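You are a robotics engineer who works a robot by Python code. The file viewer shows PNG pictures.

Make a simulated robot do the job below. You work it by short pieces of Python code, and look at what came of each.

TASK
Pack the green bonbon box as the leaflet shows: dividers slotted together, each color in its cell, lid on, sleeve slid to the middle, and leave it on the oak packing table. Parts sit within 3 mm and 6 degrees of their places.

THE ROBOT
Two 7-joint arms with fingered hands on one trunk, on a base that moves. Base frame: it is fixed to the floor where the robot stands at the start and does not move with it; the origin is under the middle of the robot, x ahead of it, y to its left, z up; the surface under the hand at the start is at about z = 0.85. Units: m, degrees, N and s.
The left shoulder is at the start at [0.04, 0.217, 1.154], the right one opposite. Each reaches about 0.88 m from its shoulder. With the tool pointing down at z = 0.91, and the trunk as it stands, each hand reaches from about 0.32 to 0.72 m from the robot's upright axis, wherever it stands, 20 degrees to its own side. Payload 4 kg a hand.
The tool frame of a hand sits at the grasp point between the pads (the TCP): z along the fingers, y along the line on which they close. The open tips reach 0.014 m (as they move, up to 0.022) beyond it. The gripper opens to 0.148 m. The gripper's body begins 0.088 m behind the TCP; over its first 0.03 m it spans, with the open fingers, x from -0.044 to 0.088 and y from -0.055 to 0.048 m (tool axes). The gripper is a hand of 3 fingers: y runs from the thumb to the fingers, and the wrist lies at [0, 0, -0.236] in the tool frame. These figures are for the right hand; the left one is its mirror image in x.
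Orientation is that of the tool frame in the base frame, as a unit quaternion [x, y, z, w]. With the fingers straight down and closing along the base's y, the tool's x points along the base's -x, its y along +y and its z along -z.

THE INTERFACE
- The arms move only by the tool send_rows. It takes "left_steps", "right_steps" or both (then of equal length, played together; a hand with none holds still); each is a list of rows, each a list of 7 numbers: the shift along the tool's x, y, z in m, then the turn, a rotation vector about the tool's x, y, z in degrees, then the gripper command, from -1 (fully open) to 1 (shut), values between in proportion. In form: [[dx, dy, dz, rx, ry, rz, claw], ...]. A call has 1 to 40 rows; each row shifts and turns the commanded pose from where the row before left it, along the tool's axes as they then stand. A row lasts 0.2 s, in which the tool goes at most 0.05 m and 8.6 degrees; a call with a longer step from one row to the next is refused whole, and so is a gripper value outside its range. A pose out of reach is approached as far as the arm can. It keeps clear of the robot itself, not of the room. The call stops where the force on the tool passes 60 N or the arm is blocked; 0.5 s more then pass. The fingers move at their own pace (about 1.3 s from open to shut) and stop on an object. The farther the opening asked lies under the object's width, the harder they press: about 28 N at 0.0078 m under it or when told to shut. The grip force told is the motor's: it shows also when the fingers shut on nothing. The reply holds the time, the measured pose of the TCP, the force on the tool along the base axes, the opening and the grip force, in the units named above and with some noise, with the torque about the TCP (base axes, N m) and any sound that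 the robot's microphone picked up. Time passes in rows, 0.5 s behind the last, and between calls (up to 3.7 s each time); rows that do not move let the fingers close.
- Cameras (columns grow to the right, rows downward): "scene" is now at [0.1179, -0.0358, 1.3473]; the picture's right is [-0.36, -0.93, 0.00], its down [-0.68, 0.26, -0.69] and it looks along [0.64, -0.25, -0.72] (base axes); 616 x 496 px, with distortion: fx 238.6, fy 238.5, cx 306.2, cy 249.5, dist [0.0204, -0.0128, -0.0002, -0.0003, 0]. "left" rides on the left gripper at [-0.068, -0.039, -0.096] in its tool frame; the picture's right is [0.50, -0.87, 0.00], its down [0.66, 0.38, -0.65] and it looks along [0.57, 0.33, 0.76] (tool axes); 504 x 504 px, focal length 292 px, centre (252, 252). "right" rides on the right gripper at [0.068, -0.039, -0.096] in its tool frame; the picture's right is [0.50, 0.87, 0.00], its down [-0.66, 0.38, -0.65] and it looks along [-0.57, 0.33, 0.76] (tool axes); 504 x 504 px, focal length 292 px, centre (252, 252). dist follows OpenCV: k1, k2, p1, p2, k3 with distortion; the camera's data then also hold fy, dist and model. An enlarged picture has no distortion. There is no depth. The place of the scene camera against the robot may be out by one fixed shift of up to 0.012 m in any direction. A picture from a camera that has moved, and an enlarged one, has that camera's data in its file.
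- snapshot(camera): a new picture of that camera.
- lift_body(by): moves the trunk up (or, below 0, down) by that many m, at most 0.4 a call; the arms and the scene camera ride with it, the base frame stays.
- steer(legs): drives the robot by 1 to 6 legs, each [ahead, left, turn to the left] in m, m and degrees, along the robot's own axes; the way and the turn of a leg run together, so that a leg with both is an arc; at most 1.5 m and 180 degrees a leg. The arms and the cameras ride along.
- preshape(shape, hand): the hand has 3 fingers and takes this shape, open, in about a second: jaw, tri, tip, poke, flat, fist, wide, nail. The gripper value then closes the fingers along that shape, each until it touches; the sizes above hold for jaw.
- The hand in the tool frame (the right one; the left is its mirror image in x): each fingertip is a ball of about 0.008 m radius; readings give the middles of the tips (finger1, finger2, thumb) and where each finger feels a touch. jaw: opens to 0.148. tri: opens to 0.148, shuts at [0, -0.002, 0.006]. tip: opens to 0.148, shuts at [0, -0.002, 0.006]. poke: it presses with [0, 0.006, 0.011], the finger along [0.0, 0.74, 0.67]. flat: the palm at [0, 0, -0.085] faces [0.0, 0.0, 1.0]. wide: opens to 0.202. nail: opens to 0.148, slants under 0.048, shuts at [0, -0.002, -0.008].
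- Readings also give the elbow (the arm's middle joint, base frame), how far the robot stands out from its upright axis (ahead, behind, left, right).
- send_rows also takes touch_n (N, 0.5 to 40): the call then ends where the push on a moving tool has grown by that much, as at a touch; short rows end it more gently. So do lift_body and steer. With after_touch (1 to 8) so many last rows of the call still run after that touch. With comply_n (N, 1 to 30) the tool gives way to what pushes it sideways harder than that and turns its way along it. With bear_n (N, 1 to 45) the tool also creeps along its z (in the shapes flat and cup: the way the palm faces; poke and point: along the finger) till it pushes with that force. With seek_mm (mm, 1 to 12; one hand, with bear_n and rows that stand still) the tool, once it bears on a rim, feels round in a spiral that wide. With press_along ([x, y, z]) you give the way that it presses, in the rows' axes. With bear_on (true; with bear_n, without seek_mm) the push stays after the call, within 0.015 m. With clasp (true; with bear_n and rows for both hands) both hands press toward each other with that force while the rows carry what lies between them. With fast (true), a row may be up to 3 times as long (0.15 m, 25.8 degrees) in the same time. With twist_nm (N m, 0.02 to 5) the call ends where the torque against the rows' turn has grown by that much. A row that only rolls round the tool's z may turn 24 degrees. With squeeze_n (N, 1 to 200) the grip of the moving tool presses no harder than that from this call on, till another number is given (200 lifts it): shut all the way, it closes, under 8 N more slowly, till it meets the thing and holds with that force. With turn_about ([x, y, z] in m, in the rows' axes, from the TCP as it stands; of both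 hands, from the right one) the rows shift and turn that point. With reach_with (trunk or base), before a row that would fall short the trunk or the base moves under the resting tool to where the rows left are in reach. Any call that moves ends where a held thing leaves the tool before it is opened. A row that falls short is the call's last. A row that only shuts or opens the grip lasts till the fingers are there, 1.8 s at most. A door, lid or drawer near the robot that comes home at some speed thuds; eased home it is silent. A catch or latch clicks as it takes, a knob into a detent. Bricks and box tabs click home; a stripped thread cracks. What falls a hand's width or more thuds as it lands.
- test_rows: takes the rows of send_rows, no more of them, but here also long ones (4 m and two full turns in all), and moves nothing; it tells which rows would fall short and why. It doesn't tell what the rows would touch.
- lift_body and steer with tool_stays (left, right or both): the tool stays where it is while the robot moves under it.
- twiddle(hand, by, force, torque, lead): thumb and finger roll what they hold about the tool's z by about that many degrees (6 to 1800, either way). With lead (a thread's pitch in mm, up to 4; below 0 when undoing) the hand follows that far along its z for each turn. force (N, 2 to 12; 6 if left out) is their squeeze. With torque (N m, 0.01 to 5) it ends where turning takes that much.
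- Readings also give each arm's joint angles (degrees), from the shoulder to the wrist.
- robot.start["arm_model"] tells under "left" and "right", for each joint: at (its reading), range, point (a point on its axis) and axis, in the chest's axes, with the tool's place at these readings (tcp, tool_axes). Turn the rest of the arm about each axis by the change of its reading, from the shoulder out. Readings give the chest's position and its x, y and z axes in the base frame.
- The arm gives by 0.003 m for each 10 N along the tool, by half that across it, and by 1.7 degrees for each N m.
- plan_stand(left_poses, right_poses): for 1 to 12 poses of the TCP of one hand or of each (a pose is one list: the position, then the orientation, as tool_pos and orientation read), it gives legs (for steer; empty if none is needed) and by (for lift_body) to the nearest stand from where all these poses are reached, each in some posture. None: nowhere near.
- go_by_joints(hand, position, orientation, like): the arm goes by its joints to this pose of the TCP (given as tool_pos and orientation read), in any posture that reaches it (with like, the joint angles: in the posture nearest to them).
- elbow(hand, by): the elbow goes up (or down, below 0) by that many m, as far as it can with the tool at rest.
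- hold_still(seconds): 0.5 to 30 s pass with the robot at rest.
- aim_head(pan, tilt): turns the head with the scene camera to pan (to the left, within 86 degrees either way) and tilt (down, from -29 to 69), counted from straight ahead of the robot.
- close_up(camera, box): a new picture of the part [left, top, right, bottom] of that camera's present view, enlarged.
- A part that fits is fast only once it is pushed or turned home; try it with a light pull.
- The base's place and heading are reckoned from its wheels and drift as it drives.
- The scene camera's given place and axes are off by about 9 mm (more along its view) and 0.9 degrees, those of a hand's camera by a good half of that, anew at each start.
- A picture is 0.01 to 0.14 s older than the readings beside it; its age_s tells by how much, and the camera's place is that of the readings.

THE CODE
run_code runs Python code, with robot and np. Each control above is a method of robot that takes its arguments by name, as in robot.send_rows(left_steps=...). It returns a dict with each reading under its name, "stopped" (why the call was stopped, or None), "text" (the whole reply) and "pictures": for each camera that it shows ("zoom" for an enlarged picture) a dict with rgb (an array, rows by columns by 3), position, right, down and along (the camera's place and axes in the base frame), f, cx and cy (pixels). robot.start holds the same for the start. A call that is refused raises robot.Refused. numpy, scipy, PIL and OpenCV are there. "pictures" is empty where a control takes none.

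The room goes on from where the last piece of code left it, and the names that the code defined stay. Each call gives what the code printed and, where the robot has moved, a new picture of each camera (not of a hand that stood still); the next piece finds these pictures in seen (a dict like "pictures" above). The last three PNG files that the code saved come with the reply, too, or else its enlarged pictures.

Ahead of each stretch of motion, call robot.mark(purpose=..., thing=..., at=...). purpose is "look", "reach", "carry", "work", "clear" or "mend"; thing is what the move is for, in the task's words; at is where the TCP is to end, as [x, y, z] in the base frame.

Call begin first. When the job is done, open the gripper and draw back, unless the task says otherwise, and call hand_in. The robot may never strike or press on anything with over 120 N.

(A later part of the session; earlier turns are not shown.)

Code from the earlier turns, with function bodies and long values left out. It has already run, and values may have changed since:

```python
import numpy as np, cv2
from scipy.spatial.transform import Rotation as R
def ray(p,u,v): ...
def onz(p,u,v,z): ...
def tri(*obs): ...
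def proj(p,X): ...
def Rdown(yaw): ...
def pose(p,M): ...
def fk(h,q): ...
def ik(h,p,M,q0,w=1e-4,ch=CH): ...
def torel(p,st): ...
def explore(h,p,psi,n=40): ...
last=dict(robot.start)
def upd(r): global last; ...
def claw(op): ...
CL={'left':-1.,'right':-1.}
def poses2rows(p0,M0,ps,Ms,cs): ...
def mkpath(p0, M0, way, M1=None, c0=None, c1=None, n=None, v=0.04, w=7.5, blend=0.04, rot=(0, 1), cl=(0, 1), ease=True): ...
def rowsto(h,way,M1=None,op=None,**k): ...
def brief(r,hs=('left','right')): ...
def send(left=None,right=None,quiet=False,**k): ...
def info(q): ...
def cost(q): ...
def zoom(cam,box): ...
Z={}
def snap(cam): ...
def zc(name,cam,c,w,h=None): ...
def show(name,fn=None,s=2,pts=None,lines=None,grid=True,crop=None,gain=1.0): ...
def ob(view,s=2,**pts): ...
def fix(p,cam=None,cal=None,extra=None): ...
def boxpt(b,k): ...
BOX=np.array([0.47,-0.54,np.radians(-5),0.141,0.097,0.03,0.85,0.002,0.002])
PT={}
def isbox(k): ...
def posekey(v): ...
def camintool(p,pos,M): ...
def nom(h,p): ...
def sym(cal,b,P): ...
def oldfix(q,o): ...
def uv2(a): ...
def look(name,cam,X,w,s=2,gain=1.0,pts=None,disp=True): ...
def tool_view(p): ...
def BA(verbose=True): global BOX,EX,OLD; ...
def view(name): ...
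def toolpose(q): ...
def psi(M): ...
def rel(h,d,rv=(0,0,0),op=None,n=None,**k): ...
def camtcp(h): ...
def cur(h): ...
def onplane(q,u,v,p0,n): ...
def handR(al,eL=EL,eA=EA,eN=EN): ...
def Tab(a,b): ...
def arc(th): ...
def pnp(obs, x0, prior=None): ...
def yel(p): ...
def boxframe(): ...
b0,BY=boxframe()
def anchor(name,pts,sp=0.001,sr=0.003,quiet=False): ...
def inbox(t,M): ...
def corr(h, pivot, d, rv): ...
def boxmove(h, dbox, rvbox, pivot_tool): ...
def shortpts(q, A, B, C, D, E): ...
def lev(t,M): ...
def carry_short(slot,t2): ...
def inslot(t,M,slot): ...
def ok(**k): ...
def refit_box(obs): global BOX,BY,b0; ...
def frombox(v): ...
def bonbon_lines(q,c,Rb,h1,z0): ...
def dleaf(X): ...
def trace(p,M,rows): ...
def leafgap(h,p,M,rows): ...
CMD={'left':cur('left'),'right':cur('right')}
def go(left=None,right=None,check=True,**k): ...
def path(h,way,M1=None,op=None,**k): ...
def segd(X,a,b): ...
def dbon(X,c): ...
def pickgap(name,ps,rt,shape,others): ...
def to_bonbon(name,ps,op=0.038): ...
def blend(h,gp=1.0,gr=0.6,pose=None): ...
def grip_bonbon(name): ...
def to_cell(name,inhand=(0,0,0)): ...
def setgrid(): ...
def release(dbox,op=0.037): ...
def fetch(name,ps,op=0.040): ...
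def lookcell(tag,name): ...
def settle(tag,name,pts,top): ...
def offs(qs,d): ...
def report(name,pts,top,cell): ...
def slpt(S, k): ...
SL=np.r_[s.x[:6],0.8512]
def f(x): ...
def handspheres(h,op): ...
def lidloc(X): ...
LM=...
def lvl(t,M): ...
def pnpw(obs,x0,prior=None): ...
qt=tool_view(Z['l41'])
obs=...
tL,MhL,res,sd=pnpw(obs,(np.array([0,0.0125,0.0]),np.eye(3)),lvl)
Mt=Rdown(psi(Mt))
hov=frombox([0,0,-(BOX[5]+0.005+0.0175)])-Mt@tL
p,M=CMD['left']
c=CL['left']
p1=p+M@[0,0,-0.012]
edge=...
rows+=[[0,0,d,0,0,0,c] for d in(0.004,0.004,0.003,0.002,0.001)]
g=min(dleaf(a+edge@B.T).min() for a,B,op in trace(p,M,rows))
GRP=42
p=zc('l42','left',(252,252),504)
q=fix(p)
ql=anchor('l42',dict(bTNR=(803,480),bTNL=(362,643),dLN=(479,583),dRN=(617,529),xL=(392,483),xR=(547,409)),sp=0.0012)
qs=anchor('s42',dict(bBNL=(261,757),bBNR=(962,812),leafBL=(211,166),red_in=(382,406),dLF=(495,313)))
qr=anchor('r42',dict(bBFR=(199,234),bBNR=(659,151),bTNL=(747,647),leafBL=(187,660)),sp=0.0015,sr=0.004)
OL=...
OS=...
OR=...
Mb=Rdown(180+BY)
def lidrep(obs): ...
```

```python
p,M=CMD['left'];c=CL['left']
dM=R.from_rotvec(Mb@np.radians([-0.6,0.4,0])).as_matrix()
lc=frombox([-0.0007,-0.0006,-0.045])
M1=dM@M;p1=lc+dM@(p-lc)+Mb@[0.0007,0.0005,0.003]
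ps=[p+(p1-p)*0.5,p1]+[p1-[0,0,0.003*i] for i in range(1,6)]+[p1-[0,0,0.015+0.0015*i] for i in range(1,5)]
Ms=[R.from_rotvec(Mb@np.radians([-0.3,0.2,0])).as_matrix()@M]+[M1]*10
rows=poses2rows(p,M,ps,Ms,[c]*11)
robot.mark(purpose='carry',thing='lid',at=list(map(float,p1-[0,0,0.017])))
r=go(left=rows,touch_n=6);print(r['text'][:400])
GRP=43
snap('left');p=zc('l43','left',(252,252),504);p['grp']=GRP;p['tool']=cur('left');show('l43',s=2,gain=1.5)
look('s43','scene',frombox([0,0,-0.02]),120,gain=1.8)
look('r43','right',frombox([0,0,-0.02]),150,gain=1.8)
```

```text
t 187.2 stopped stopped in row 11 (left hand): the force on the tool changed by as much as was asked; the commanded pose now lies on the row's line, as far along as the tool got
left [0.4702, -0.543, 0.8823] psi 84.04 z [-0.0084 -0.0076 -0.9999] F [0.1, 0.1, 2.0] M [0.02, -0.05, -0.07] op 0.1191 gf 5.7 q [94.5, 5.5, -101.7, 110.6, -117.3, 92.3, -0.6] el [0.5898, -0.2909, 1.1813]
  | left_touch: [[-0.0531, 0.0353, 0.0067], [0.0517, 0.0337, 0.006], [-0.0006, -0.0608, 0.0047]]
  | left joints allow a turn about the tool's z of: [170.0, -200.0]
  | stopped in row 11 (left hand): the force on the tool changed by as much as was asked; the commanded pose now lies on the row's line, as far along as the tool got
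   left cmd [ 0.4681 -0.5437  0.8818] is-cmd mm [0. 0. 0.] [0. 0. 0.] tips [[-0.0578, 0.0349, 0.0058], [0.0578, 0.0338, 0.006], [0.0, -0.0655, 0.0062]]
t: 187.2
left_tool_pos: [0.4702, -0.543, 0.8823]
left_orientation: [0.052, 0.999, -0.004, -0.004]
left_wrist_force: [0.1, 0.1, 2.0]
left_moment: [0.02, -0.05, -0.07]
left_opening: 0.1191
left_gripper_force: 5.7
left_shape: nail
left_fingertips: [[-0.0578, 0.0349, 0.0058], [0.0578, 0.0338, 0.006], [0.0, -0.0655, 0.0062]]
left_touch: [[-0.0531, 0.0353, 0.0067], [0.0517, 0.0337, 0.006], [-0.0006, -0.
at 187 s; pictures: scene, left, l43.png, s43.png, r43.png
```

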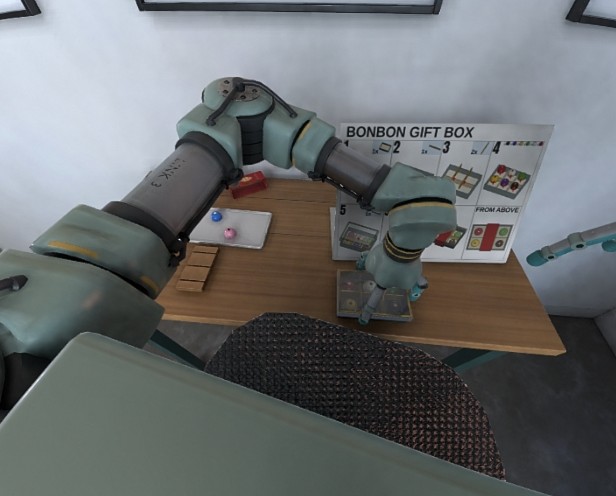

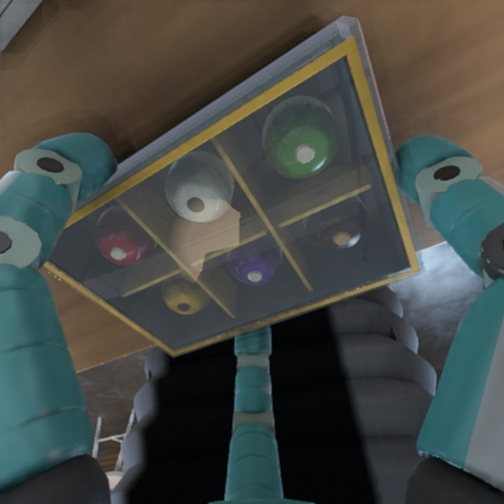

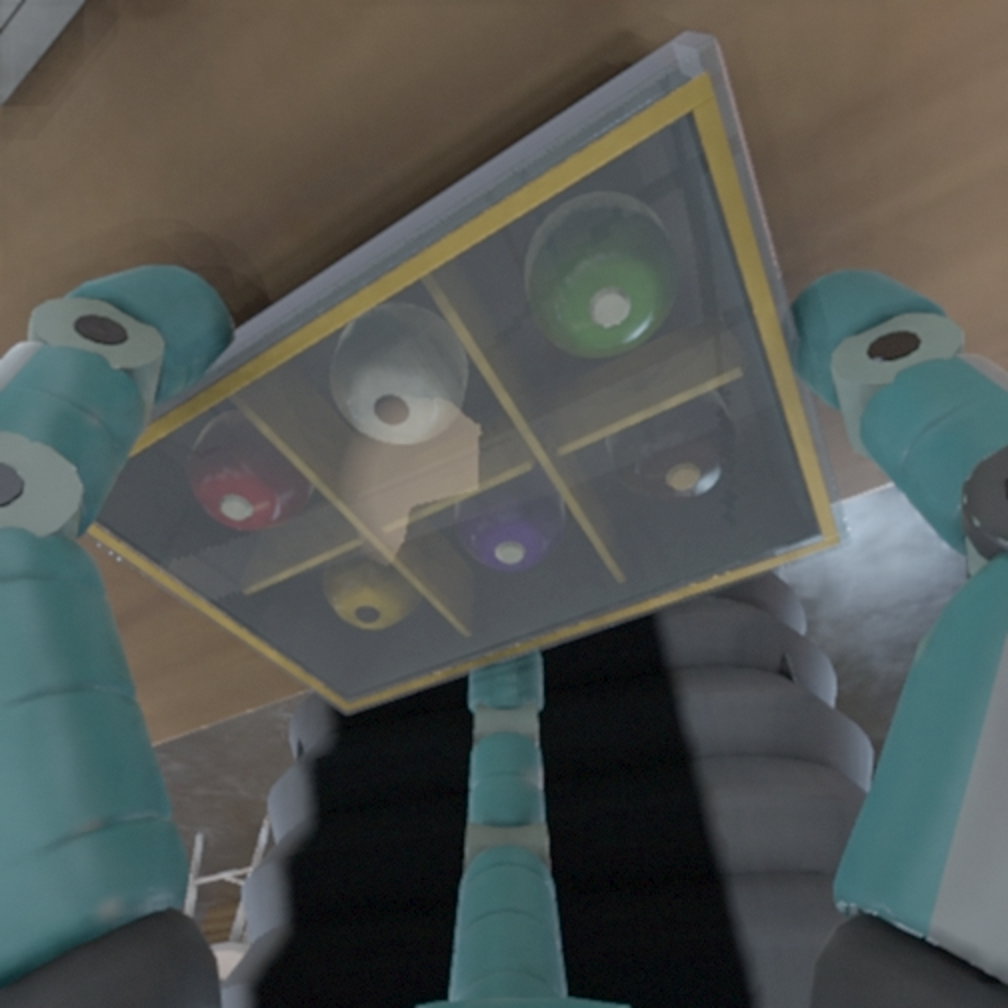

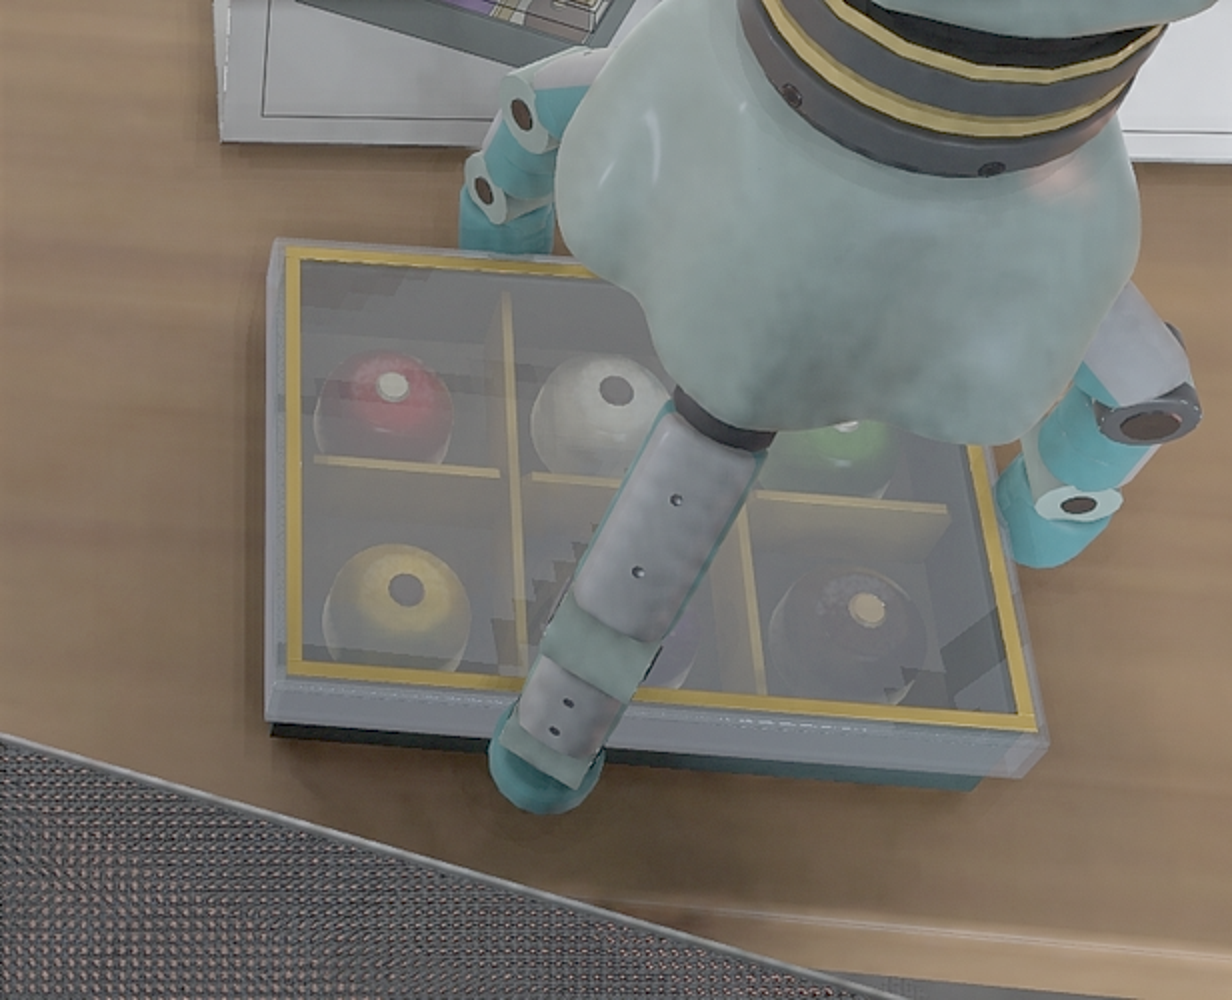

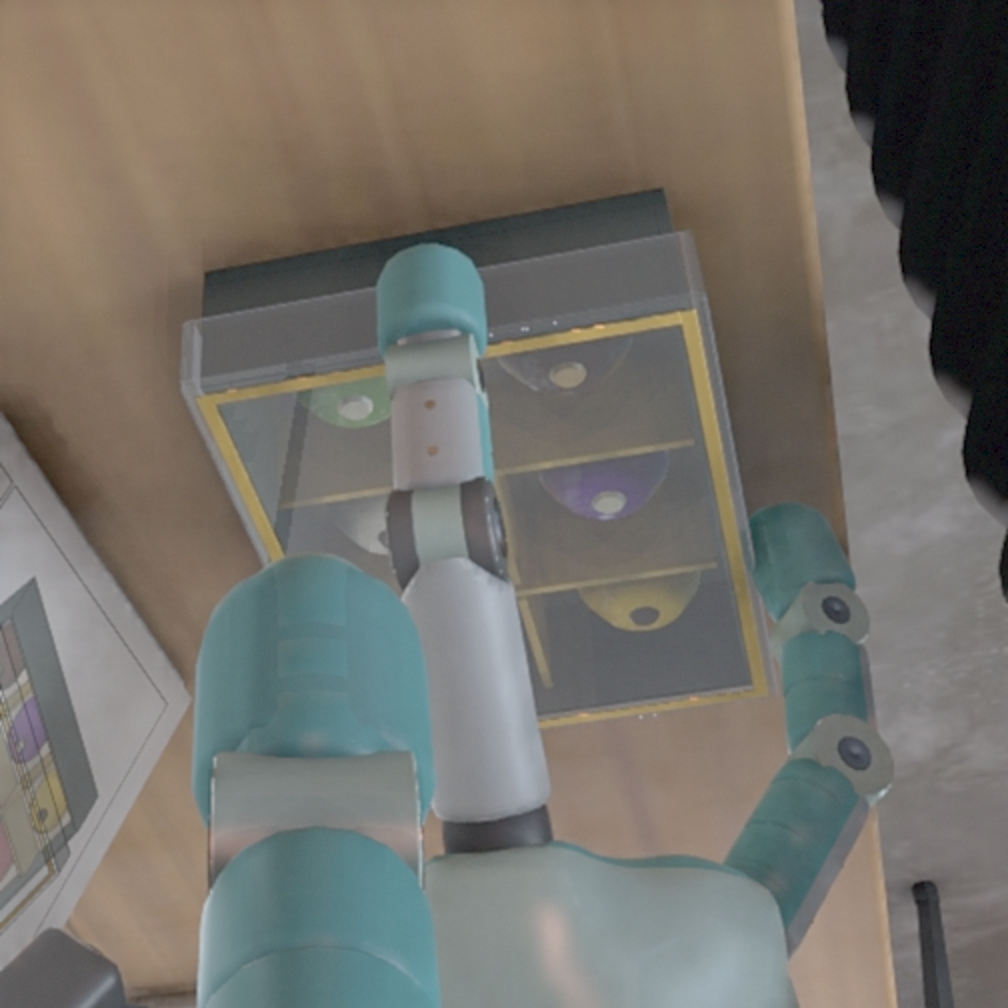

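```python
qs=anchor('s43',dict(bBNL=(271,736),bBNR=(971,790),leafBL=(221,142),red_in=(392,386),dLF=(505,293)))
qr=anchor('r43',dict(bBFR=(205,272),bBNR=(663,188),leafBL=(191,696)),sp=0.0015,sr=0.004)
ql=anchor('l43',dict(dLN=(469,636),dRN=(623,583),xL=(371,538),xR=(545,459),red_in=(236,507)),sp=0.0012)
OL=[(ql,LM['FL'],(708,72)),(ql,LM['iFL'],(692,109)),(ql,LM['FR'],(839,543)),(ql,LM['NR'],(345,713)),(ql,LM['BFL'],(686,31))]
OS=[(qs,LM['NL'],(287,247)),(qs,LM['NR'],(287,674)),(qs,LM['FR'],(1036,731)),(qs,LM['BNR'],(265,720)),(qs,LM['BFR'],(1019,778))]
OR=[(qr,LM['FL'],(197,398)),(qr,LM['FR'],(696,309)),(qr,LM['NR'],(767,695)),(qr,LM['BFL'],(182,322)),(qr,LM['BFR'],(691,231))]
for o in(OL,OS,OR,OL+OS+OR): t,Ml=lidrep(o)
zc('r43a','right',proj(fix(snap('right'),'right'),frombox([0.07,0.04,-0.025]))[0],84);show('r43a',s=2,gain=2.2)
zc('l43a','left',(345,60),120);show('l43a',s=2,gain=2.0)
```

```text
s43 extra [-0.  -0.2  0.   0.8 -0.   2.2] res [-0.1 -0.1 -0.2  0.5 -0.1  0.3  1.  -0.6 -0.6 -0.1]
r43 extra [ 0.4 -0.8 -0.7 -0.7  1.2  0.5] res [-0.  -0.4  0.1  0.1 -0.   0.3]
l43 extra [-1.2 -0.6 -0.9  1.1 -0.2 -2.8] res [ 1.3  0.   0.2 -0.5  0.4 -0.5 -0.8  0.4 -0.9  0.4]
lid top in box [ -0.4   0.3 -35.1] rot (box axes) [ 1.35  0.01 -0.43] [ 0.5 -0.6  0.6  0.4  0.4  0.2 -0.2 -0.5 -1.3  0.4]
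lid top in box [  1.1  -0.8 -31.7] rot (box axes) [0.12 0.25 0.08] [-0.5  0.1 -0.9 -0.   0.5  0.4  1.3 -0.4 -0.4 -0.1]
lid top in box [  0.9   0.4 -34.6] rot (box axes) [ 0.33 -0.04  0.01] [-1.2 -1.   0.2 -0.6 -0.1 -0.2  0.9  1.2  0.2  0.6]
lid top in box [  0.1   0.4 -34.1] rot (box axes) [ 0.11 -0.22 -0.23] [ 1.  -1.5  1.3 -0.9  1.   0.1 -0.  -0.2 -0.4  1.5 -2.7 -0.7 -2.   0.7  0.5  0.5 -0.2  0.4 -0.8  0.1 -1.1 -1.2 -0.6 -0.6  0.7  0.1  1.2  1.2 -0.3  0.8]
at 187 s; pictures: r43a.png, l43a.png
```

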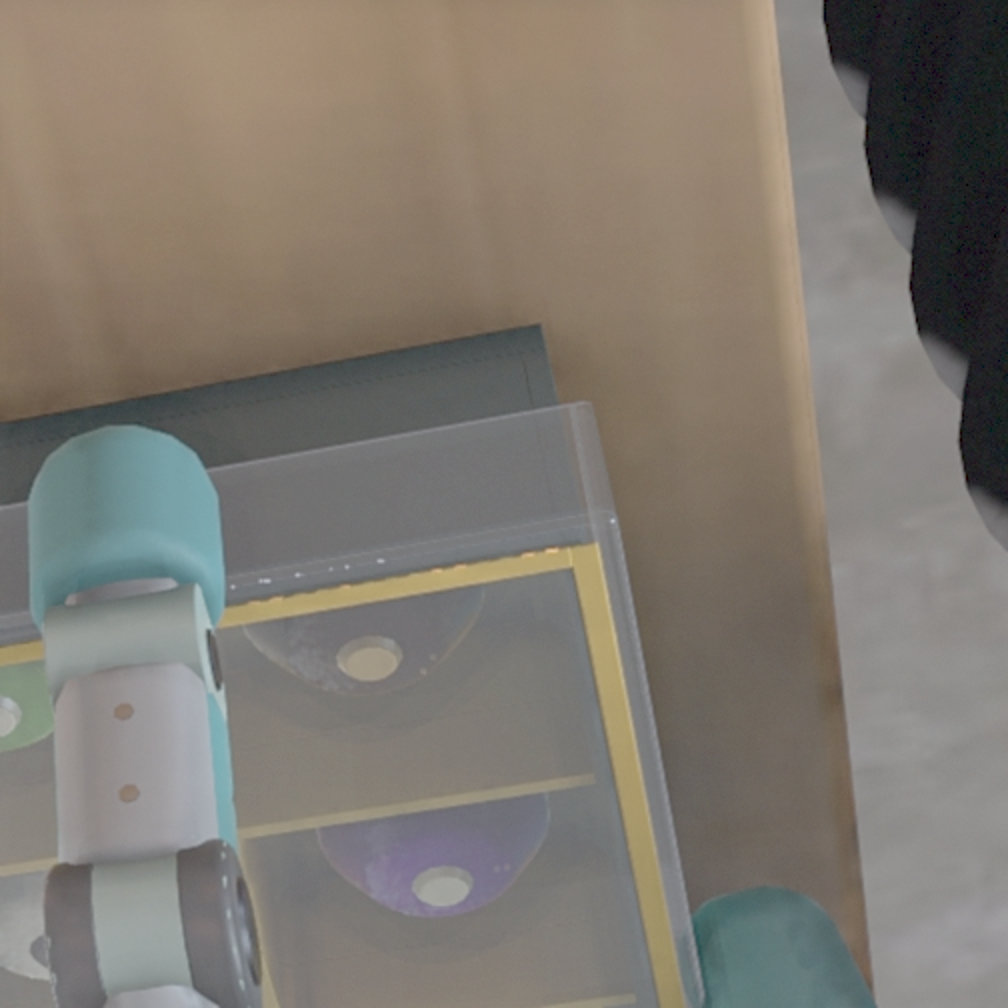

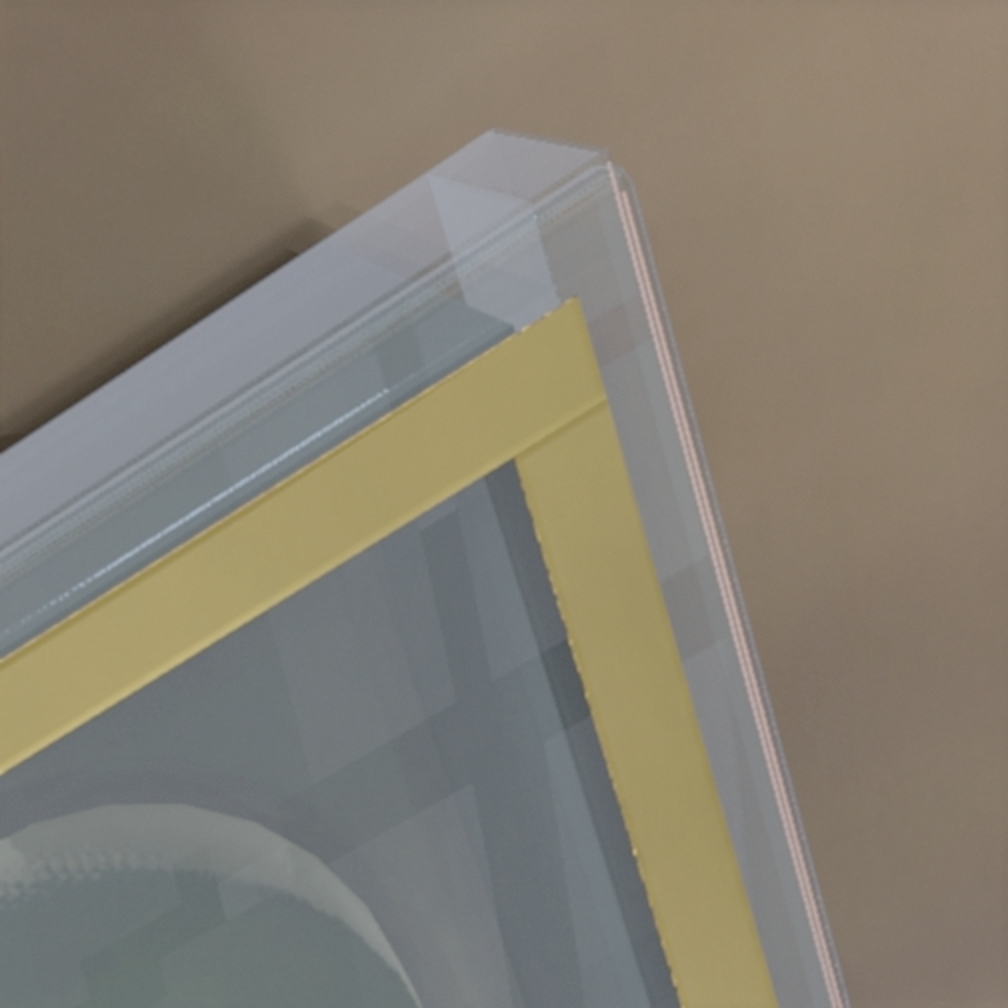

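```python
c=CL['left'];z0=last['left_tool_pos'][2]
robot.mark(purpose='work',thing='lid',at=list(map(float,CMD['left'][0])))
r=go(left=[[0,0,0,0,0,0,c]]*4,bear_n=8);print(r['text'][:700]);print(z0,r['left_tool_pos'][2])
snap('scene');zc('s44w','scene',(560,300),110);show('s44w',s=2,gain=1.6)
```

```text
t 188.1 stopped None
left [0.4702, -0.5426, 0.8833] psi 84.04 z [-0.0064 -0.0077 -1.    ] F [0.4, 0.2, 6.6] M [0.04, -0.03, 0.01] op 0.1191 gf 5.6 q [94.4, 5.4, -101.7, 110.5, -117.3, 92.2, -0.5] el [0.59, -0.2934, 1.1777]
  | left_touch: [[-0.0533, 0.0353, 0.0065], [0.0519, 0.0336, 0.006], [-0.0007, -0.0603, 0.005]]
  | left joints allow a turn about the tool's z of: [170.0, -200.0]
   left cmd [ 0.4681 -0.5437  0.8818] is-cmd mm [ 0.2  1.1 -1.4] [-0.18 -0.04  0.03] tips [[-0.0578, 0.0349, 0.0058], [0.0569, 0.0342, 0.0061], [0.0, -0.0655, 0.0062]]
t: 188.1
left_tool_pos: [0.4702, -0.5426, 0.8833]
left_orientation: [0.052, 0.999, -0.004, -0.003]
left_wrist_force: [0.4, 0.2, 6.6]
left_mean force: [0.35, -0.23, 4.6]
left_moment: [0.04, -0.03, 0.01]
left_opening: 0.1191
left_gripper_force: 5.6
left_shape: nail
left_fingertips: [[-0.0578, 0.0349, 0.0058], [0.0569, 0.0342, 0.0061], [0.0, -0.0655, 0.0062]]
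left_touch: [[-0.0533, 0.0353, 0.0065], [0.0519, 0.0336, 0.006], [-0.0007, -0.0603, 0.005]]
left_joint angles: [94.4, 5.4, -101.7, 110.5, -117.3, 92.2, -0.5]
left_elbow: [0.59, -0.2934, 1.1777]
right_tool_pos: [0.4134, -0.8192, 1.0391]
right_orientation: [-0.34, 0.94, 0.001, 0.0]
right_wrist_force: [0.0, 0.6, -0.1]
right_mean force: [0.18,
0.8823 0.8833
at 188 s; pictures: scene, s44w.png
```

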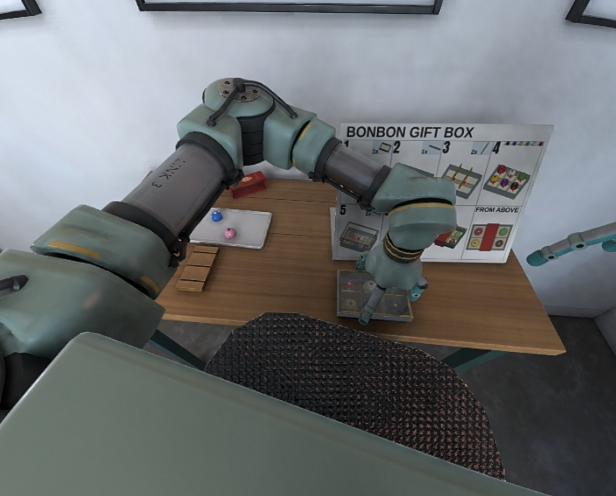

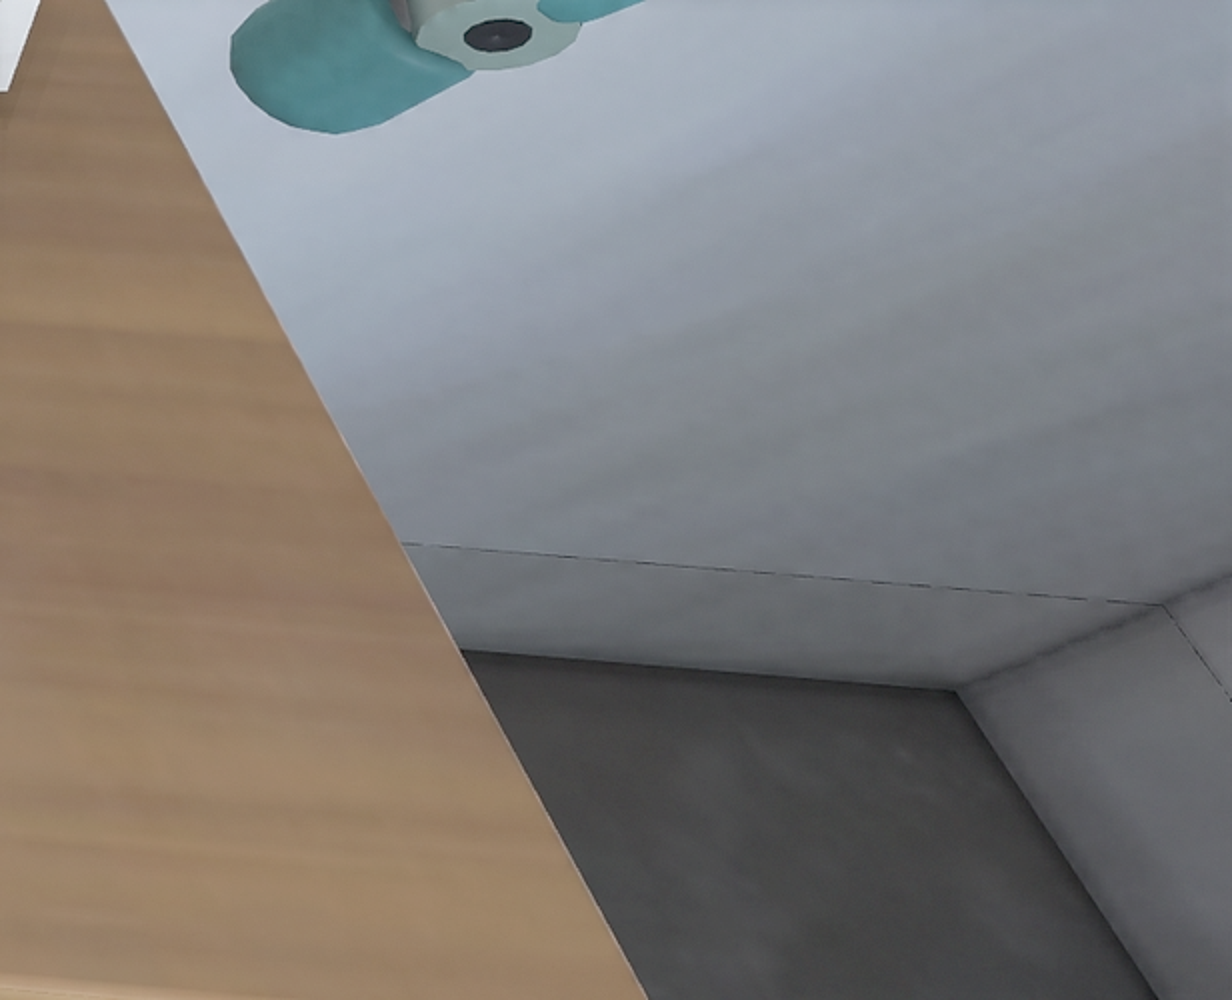

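```python
q=fix(Z['s44w']);a=onz(q,461/2,649/2,0);b=onz(q,957/2,691/2,0);print(a,b,np.degrees(np.arctan2(*(b-a)[1::-1])))
n=uv2(-6.2);e=np.array([0.9446,-0.0826,0]);print('wall behind table edge',(a-e)@n,(b-e)@n,'sleeve centre',(np.r_[SL[:2],0]-e)@n)
psS=np.degrees(SL[2])+90;MS=Rdown(psS)
gS=np.array([SL[0],SL[1],SL[6]+SL[5]-0.004+0.006])+MS@[0,0.0099,0];print(psS,gS)
S=handspheres('left',0.094);print('hand beyond table edge',(((gS+S[:,:3]@MS.T)-e)@n+S[:,3]).round(3))
def poseq(p,M): return list(map(float,p))+list(map(float,R.from_matrix(M).as_quat()))
print(robot.plan_stand(left_poses=[poseq(gS,MS),poseq(gS+[0,0,0.04],MS)])['text'])
```

```text
[ 0.7688 -1.7963  0.    ] [ 0.7406 -2.046   0.    ] -96.4356926408058
wall behind table edge 0.010277351465734616 0.009243466517152256 sleeve centre -0.07029526637338422
26.621068872032723 [ 0.8689 -0.2056  0.8933]
hand beyond table edge [-0.055 -0.054 -0.051 -0.003 -0.002  0.009 -0.098 -0.097 -0.102 -0.002 -0.029 -0.022 -0.002]
legs: [[0.075, 0.0, 0.0], [0.0, 0.0, -15.0]]
by: -0.1
at 188 s; pictures: scene
```

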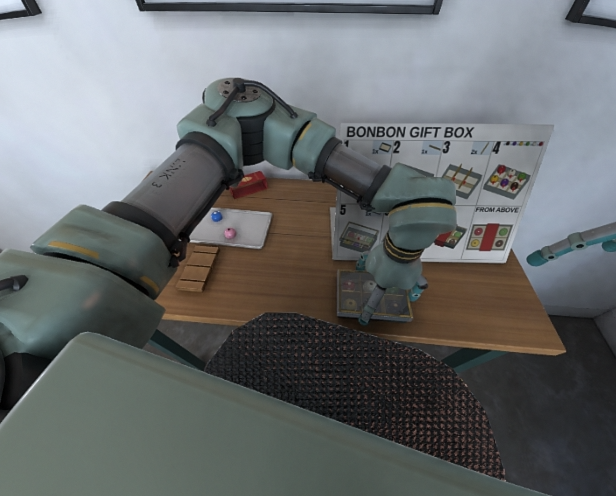

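```python
psS=np.degrees(SL[2])+270;MS=Rdown(psS)
gS=np.array([SL[0],SL[1],SL[6]+SL[5]-0.004+0.006])+MS@[0,0.0099,0];print(psS,gS)
S=handspheres('left',0.094);print('hand beyond table edge',(((gS+S[:,:3]@MS.T)-e)@n+S[:,3]).round(3))
MD=Rdown(270+BY);sc=frombox([-0.1206,0,0]);gD=np.r_[sc[:2],gS[2]]+MD@[0,0.0099,0];gP=np.r_[sc[:2],0.904]-MD@[0,0.026,0];print(sc,gD,gP)
p,M=CMD['left']
ps=[p+[0,0,0.045],[0.52,-0.40,0.93],[0.68,-0.28,0.935],gS+[0,0,0.04],gS,gS+[0,0,0.03],[0.68,-0.28,0.92],gD+[0,0,0.03],gD,gD+[0,0,0.02],gP+[0,0,0.01],gP]
Ms=[M,Rdown(120),Rdown(170),MS,MS,MS,Rdown(235),MD,MD,MD,MD,MD]
rows=poses2rows(p,M,[np.array(a,float) for a in ps],Ms,[0]*len(ps))
print(robot.test_rows(left_steps=rows)['text'])
pr,Mr=CMD['right'];MR=Rdown(90+BY)
a0=frombox([0.0738+0.008+0.026+0.01,0,-0.031]);a1=a0+Mb@[-0.131,0,0];print(a0,a1,last['right_joint angles'])
rows=poses2rows(pr,Mr,[a0+[0,0,0.03],a0],[MR,MR],[0,0])
print(robot.test_rows(right_steps=rows)['text'])
```

```text
206.6210688720327 [ 0.8512 -0.2145  0.8933]
hand beyond table edge [-0.066 -0.065 -0.061 -0.118 -0.117 -0.122 -0.022 -0.021 -0.011 -0.019 -0.055 -0.039 -0.019]
[ 0.4842 -0.409   0.8508] [ 0.4832 -0.4188  0.8933] [ 0.4868 -0.3831  0.904 ]
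every row is in reach
left fingertips at the last pose, as now bent (base frame): [[0.428, -0.411, 0.896], [0.543, -0.422, 0.896], [0.497, -0.317, 0.896]]
[ 0.4597 -0.6461  0.8818] [ 0.4731 -0.5158  0.8818] [92.5, 63.1, -68.6, 117.0, -133.7, 142.6, 32.4]
every row is in reach
right fingertips at the last pose, as now bent (base frame): [[0.394, -0.598, 0.876], [0.535, -0.613, 0.876], [0.452, -0.728, 0.876]]
at 188 s; pictures: scene
```

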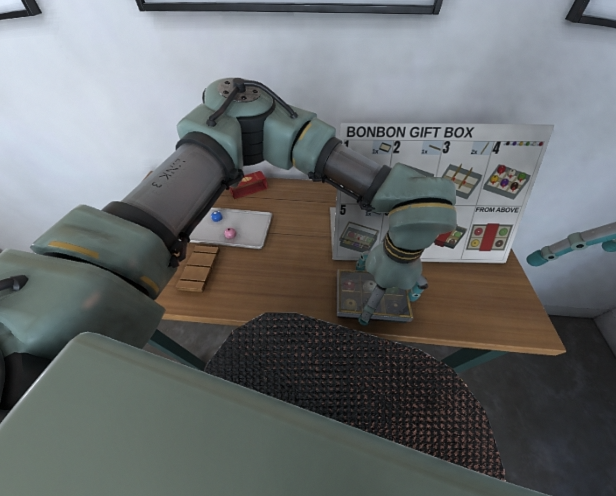

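```python
rl=poses2rows(p,M,[np.array(a,float) for a in ps]+[gP]*3,Ms+[MD]*3,[0]*15)
rr=poses2rows(pr,Mr,[pr]*12+[a0+[0,0,0.03],a0,a1],[Mr]*12+[MR]*3,[0]*15)
print(robot.test_rows(left_steps=rl,right_steps=rr)['text'])
blend('left',0.5,0.5,cur('left'))
p,M=CMD['left'];print(p)
robot.mark(purpose='clear',thing='lid',at=list(map(float,p+[0,0,0.03])))
r=go(left=[[0,0,0,0,0,0,claw(0.138)]])
p,M=CMD['left']
way=[[p[0],p[1],0.928],[0.495,-0.39,0.932],[0.68,-0.27,0.938],[gS[0],gS[1],0.938],gS+[0,0,0.024]]
rows=path('left',way,MS,op=0.094,v=0.046,w=8.3,blend=0.03,rot=(0.07,0.9),cl=(0.2,0.5))
c=claw(0.094);rows+=[[0,0,d,0,0,0,c] for d in(0.006,0.006,0.005,0.004,0.003)]
print(len(rows),leafgap('left',p,M,rows))
robot.mark(purpose='reach',thing='sleeve',at=list(map(float,gS)))
r=go(left=rows)
GRP=45
snap('left');p=zc('l45','left',(252,252),504);p['grp']=GRP;p['tool']=cur('left')
q=fix(p);ks=[a+b+c for a in'TB' for b in'NF' for c in'LR']
uv=proj(q,[slpt(SL,k) for k in ks]);print(dict(zip(ks,(uv*2).round(0).tolist())))
show('l45',s=2,gain=1.5,pts=uv-0.5)
look('s45','scene',frombox([0,0,-0.02]),104,gain=1.8)
look('s45s','scene',np.array([0.86,-0.21,0.89]),70,gain=1.6)
```

```text
every row is in reach
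left fingertips at the last pose, as now bent (base frame): [[0.428, -0.411, 0.896], [0.543, -0.422, 0.896], [0.497, -0.317, 0.896]]
right fingertips at the last pose, as now bent (base frame): [[0.407, -0.468, 0.876], [0.549, -0.483, 0.876], [0.465, -0.598, 0.876]]
[ 0.4682 -0.5431  0.8811]
t 190.8 stopped None
left [0.4698, -0.543, 0.8836] psi 84.04 z [-0.0084 -0.0076 -0.9999] F [-0.6, -1.0, 0.8] M [-0.01, 0.03, 0.01] op 0.137 gf 0.1 q [94.4, 5.4, -101.6, 110.6, -117.3, 92.2, -0.5] el [0.59, -0.2934, 1.1777]
  | left joints allow a turn about the tool's z of: [170.0, -200.0]
   left cmd [ 0.4682 -0.5431  0.8811] is-cmd mm [-0.1  0.1 -0.4] [-0.05  0.07  0.02] tips [[-0.0665, 0.0392, 0.0062], [0.0668, 0.0373, 0.0061], [-0.0001, -0.0773, 0.0064]]
26 0.035395892579045324
t 197.1 stopped None
left [0.8542, -0.2153, 0.8933] psi -153.76 z [ 0.0017 -0.0011 -1.    ] F [1.0, -0.3, -0.1] M [-0.01, 0.0, -0.03] op 0.0936 gf 0.0 q [91.2, 37.2, -99.2, 51.0, -115.2, 100.8, 26.7] el [0.597, -0.0922, 1.159]
  | left joints allow a turn about the tool's z of: [200.0, -150.0]
   left cmd [ 0.8512 -0.2145  0.8933] is-cmd mm [ 1.1 -0.8 -1.2] [0.06 0.07 0.42] tips [[-0.0468, 0.0274, 0.0061], [0.0466, 0.0283, 0.0059], [0.0002, -0.0553, 0.0066]]
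{'TNL': [280.0, 289.0], 'TNR': [569.0, 635.0], 'TFL': [506.0, 136.0], 'TFR': [728.0, 582.0], 'BNL': [334.0, 220.0], 'BNR': [560.0, 533.0], 'BFL': [507.0, 99.0], 'BFR': [690.0, 481.0]}
at 197 s; pictures: scene, left, l45.png, s45.png, s45s.png
```

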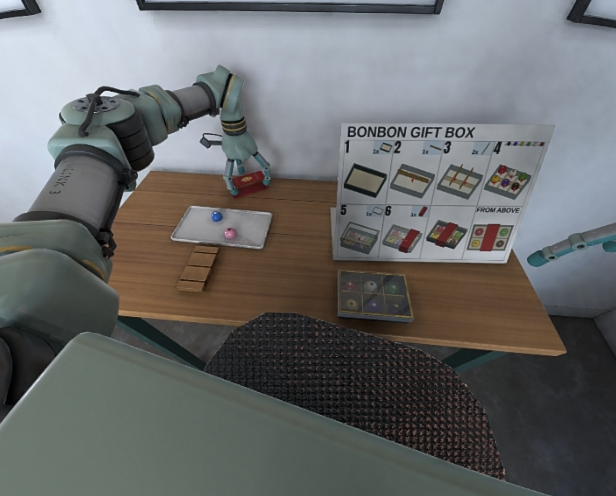

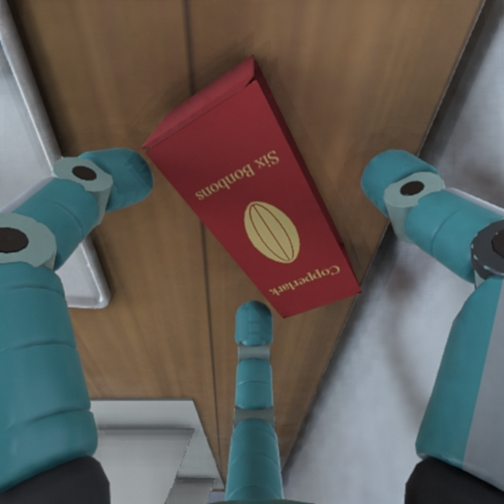

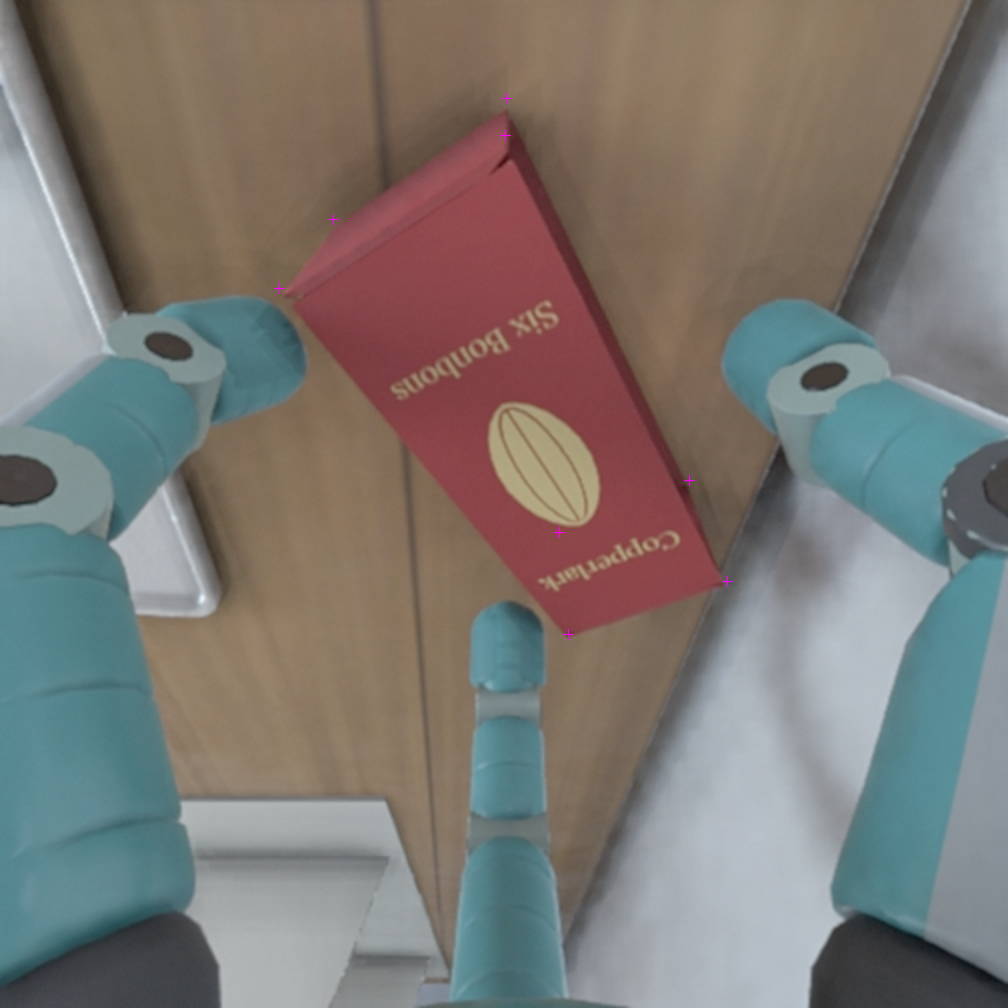

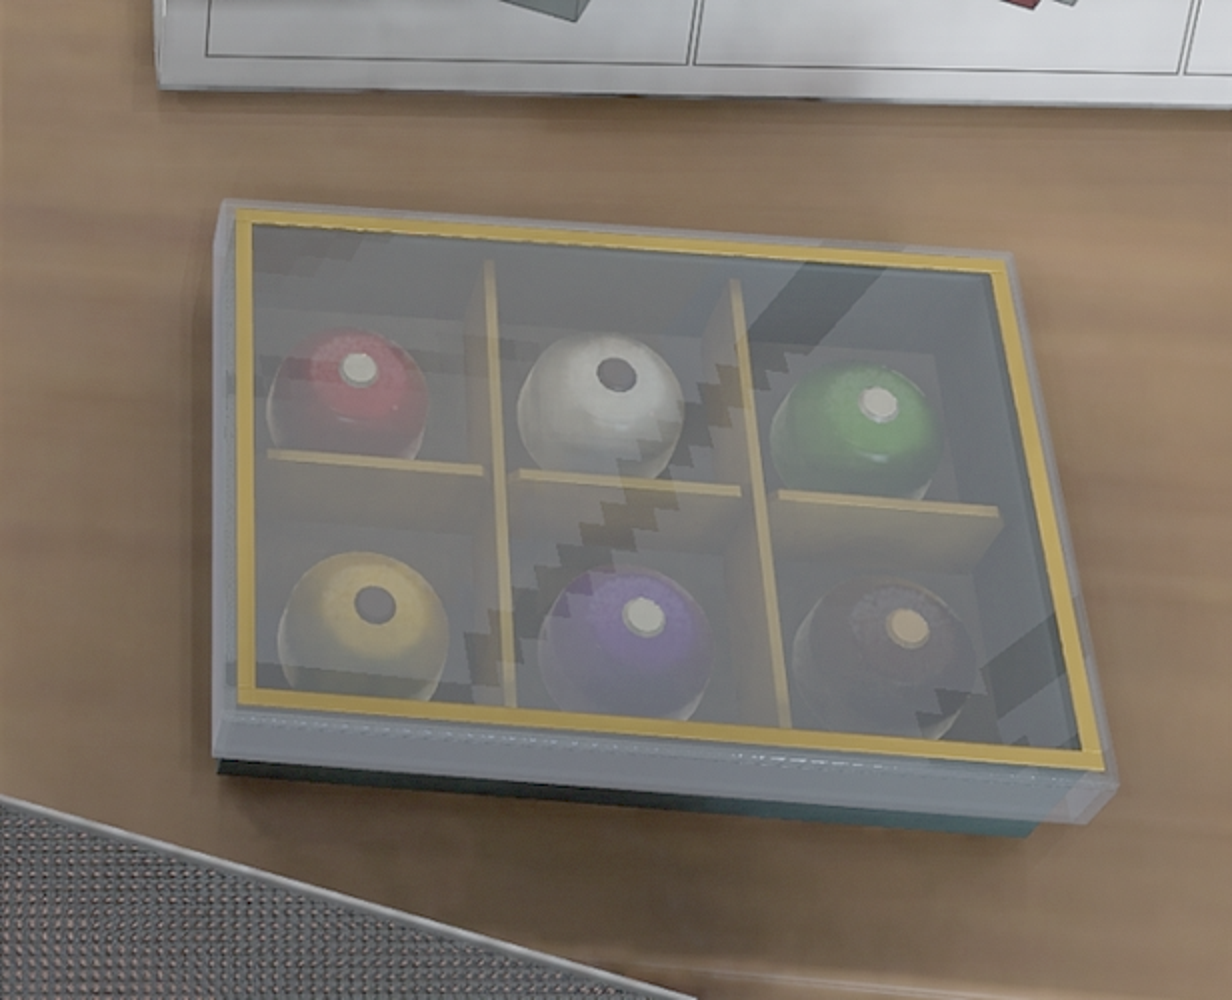

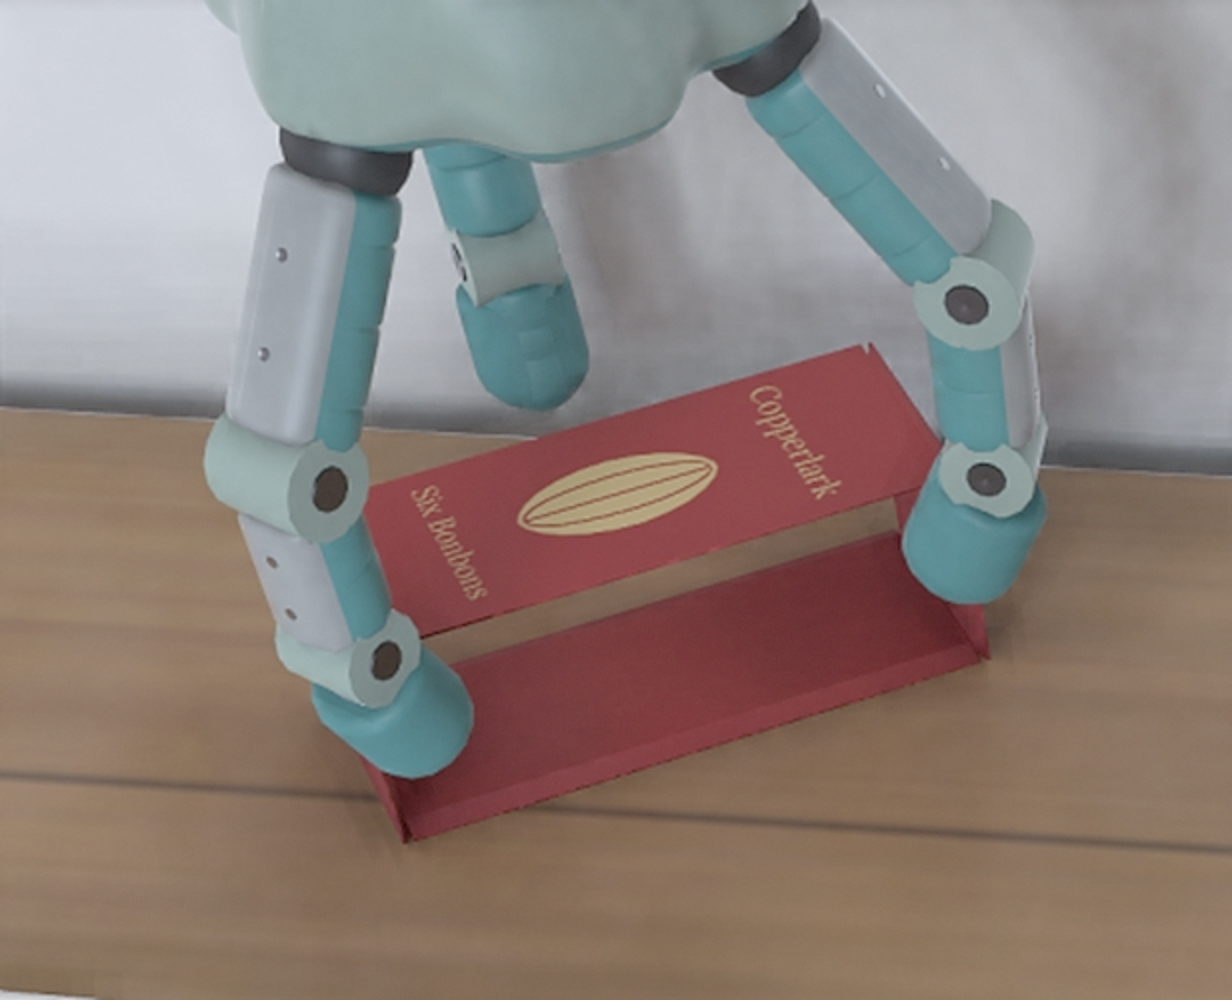

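```python
zc('l45a','left',(252,75),84);show('l45a',s=2,gain=2.2)
zc('l45b','left',(150,140),84);show('l45b',s=2,gain=2.2)
zc('l45c','left',(325,290),100);show('l45c',s=2,gain=2.2)
```

```text
at 197 s; pictures: l45a.png, l45b.png, l45c.png
```

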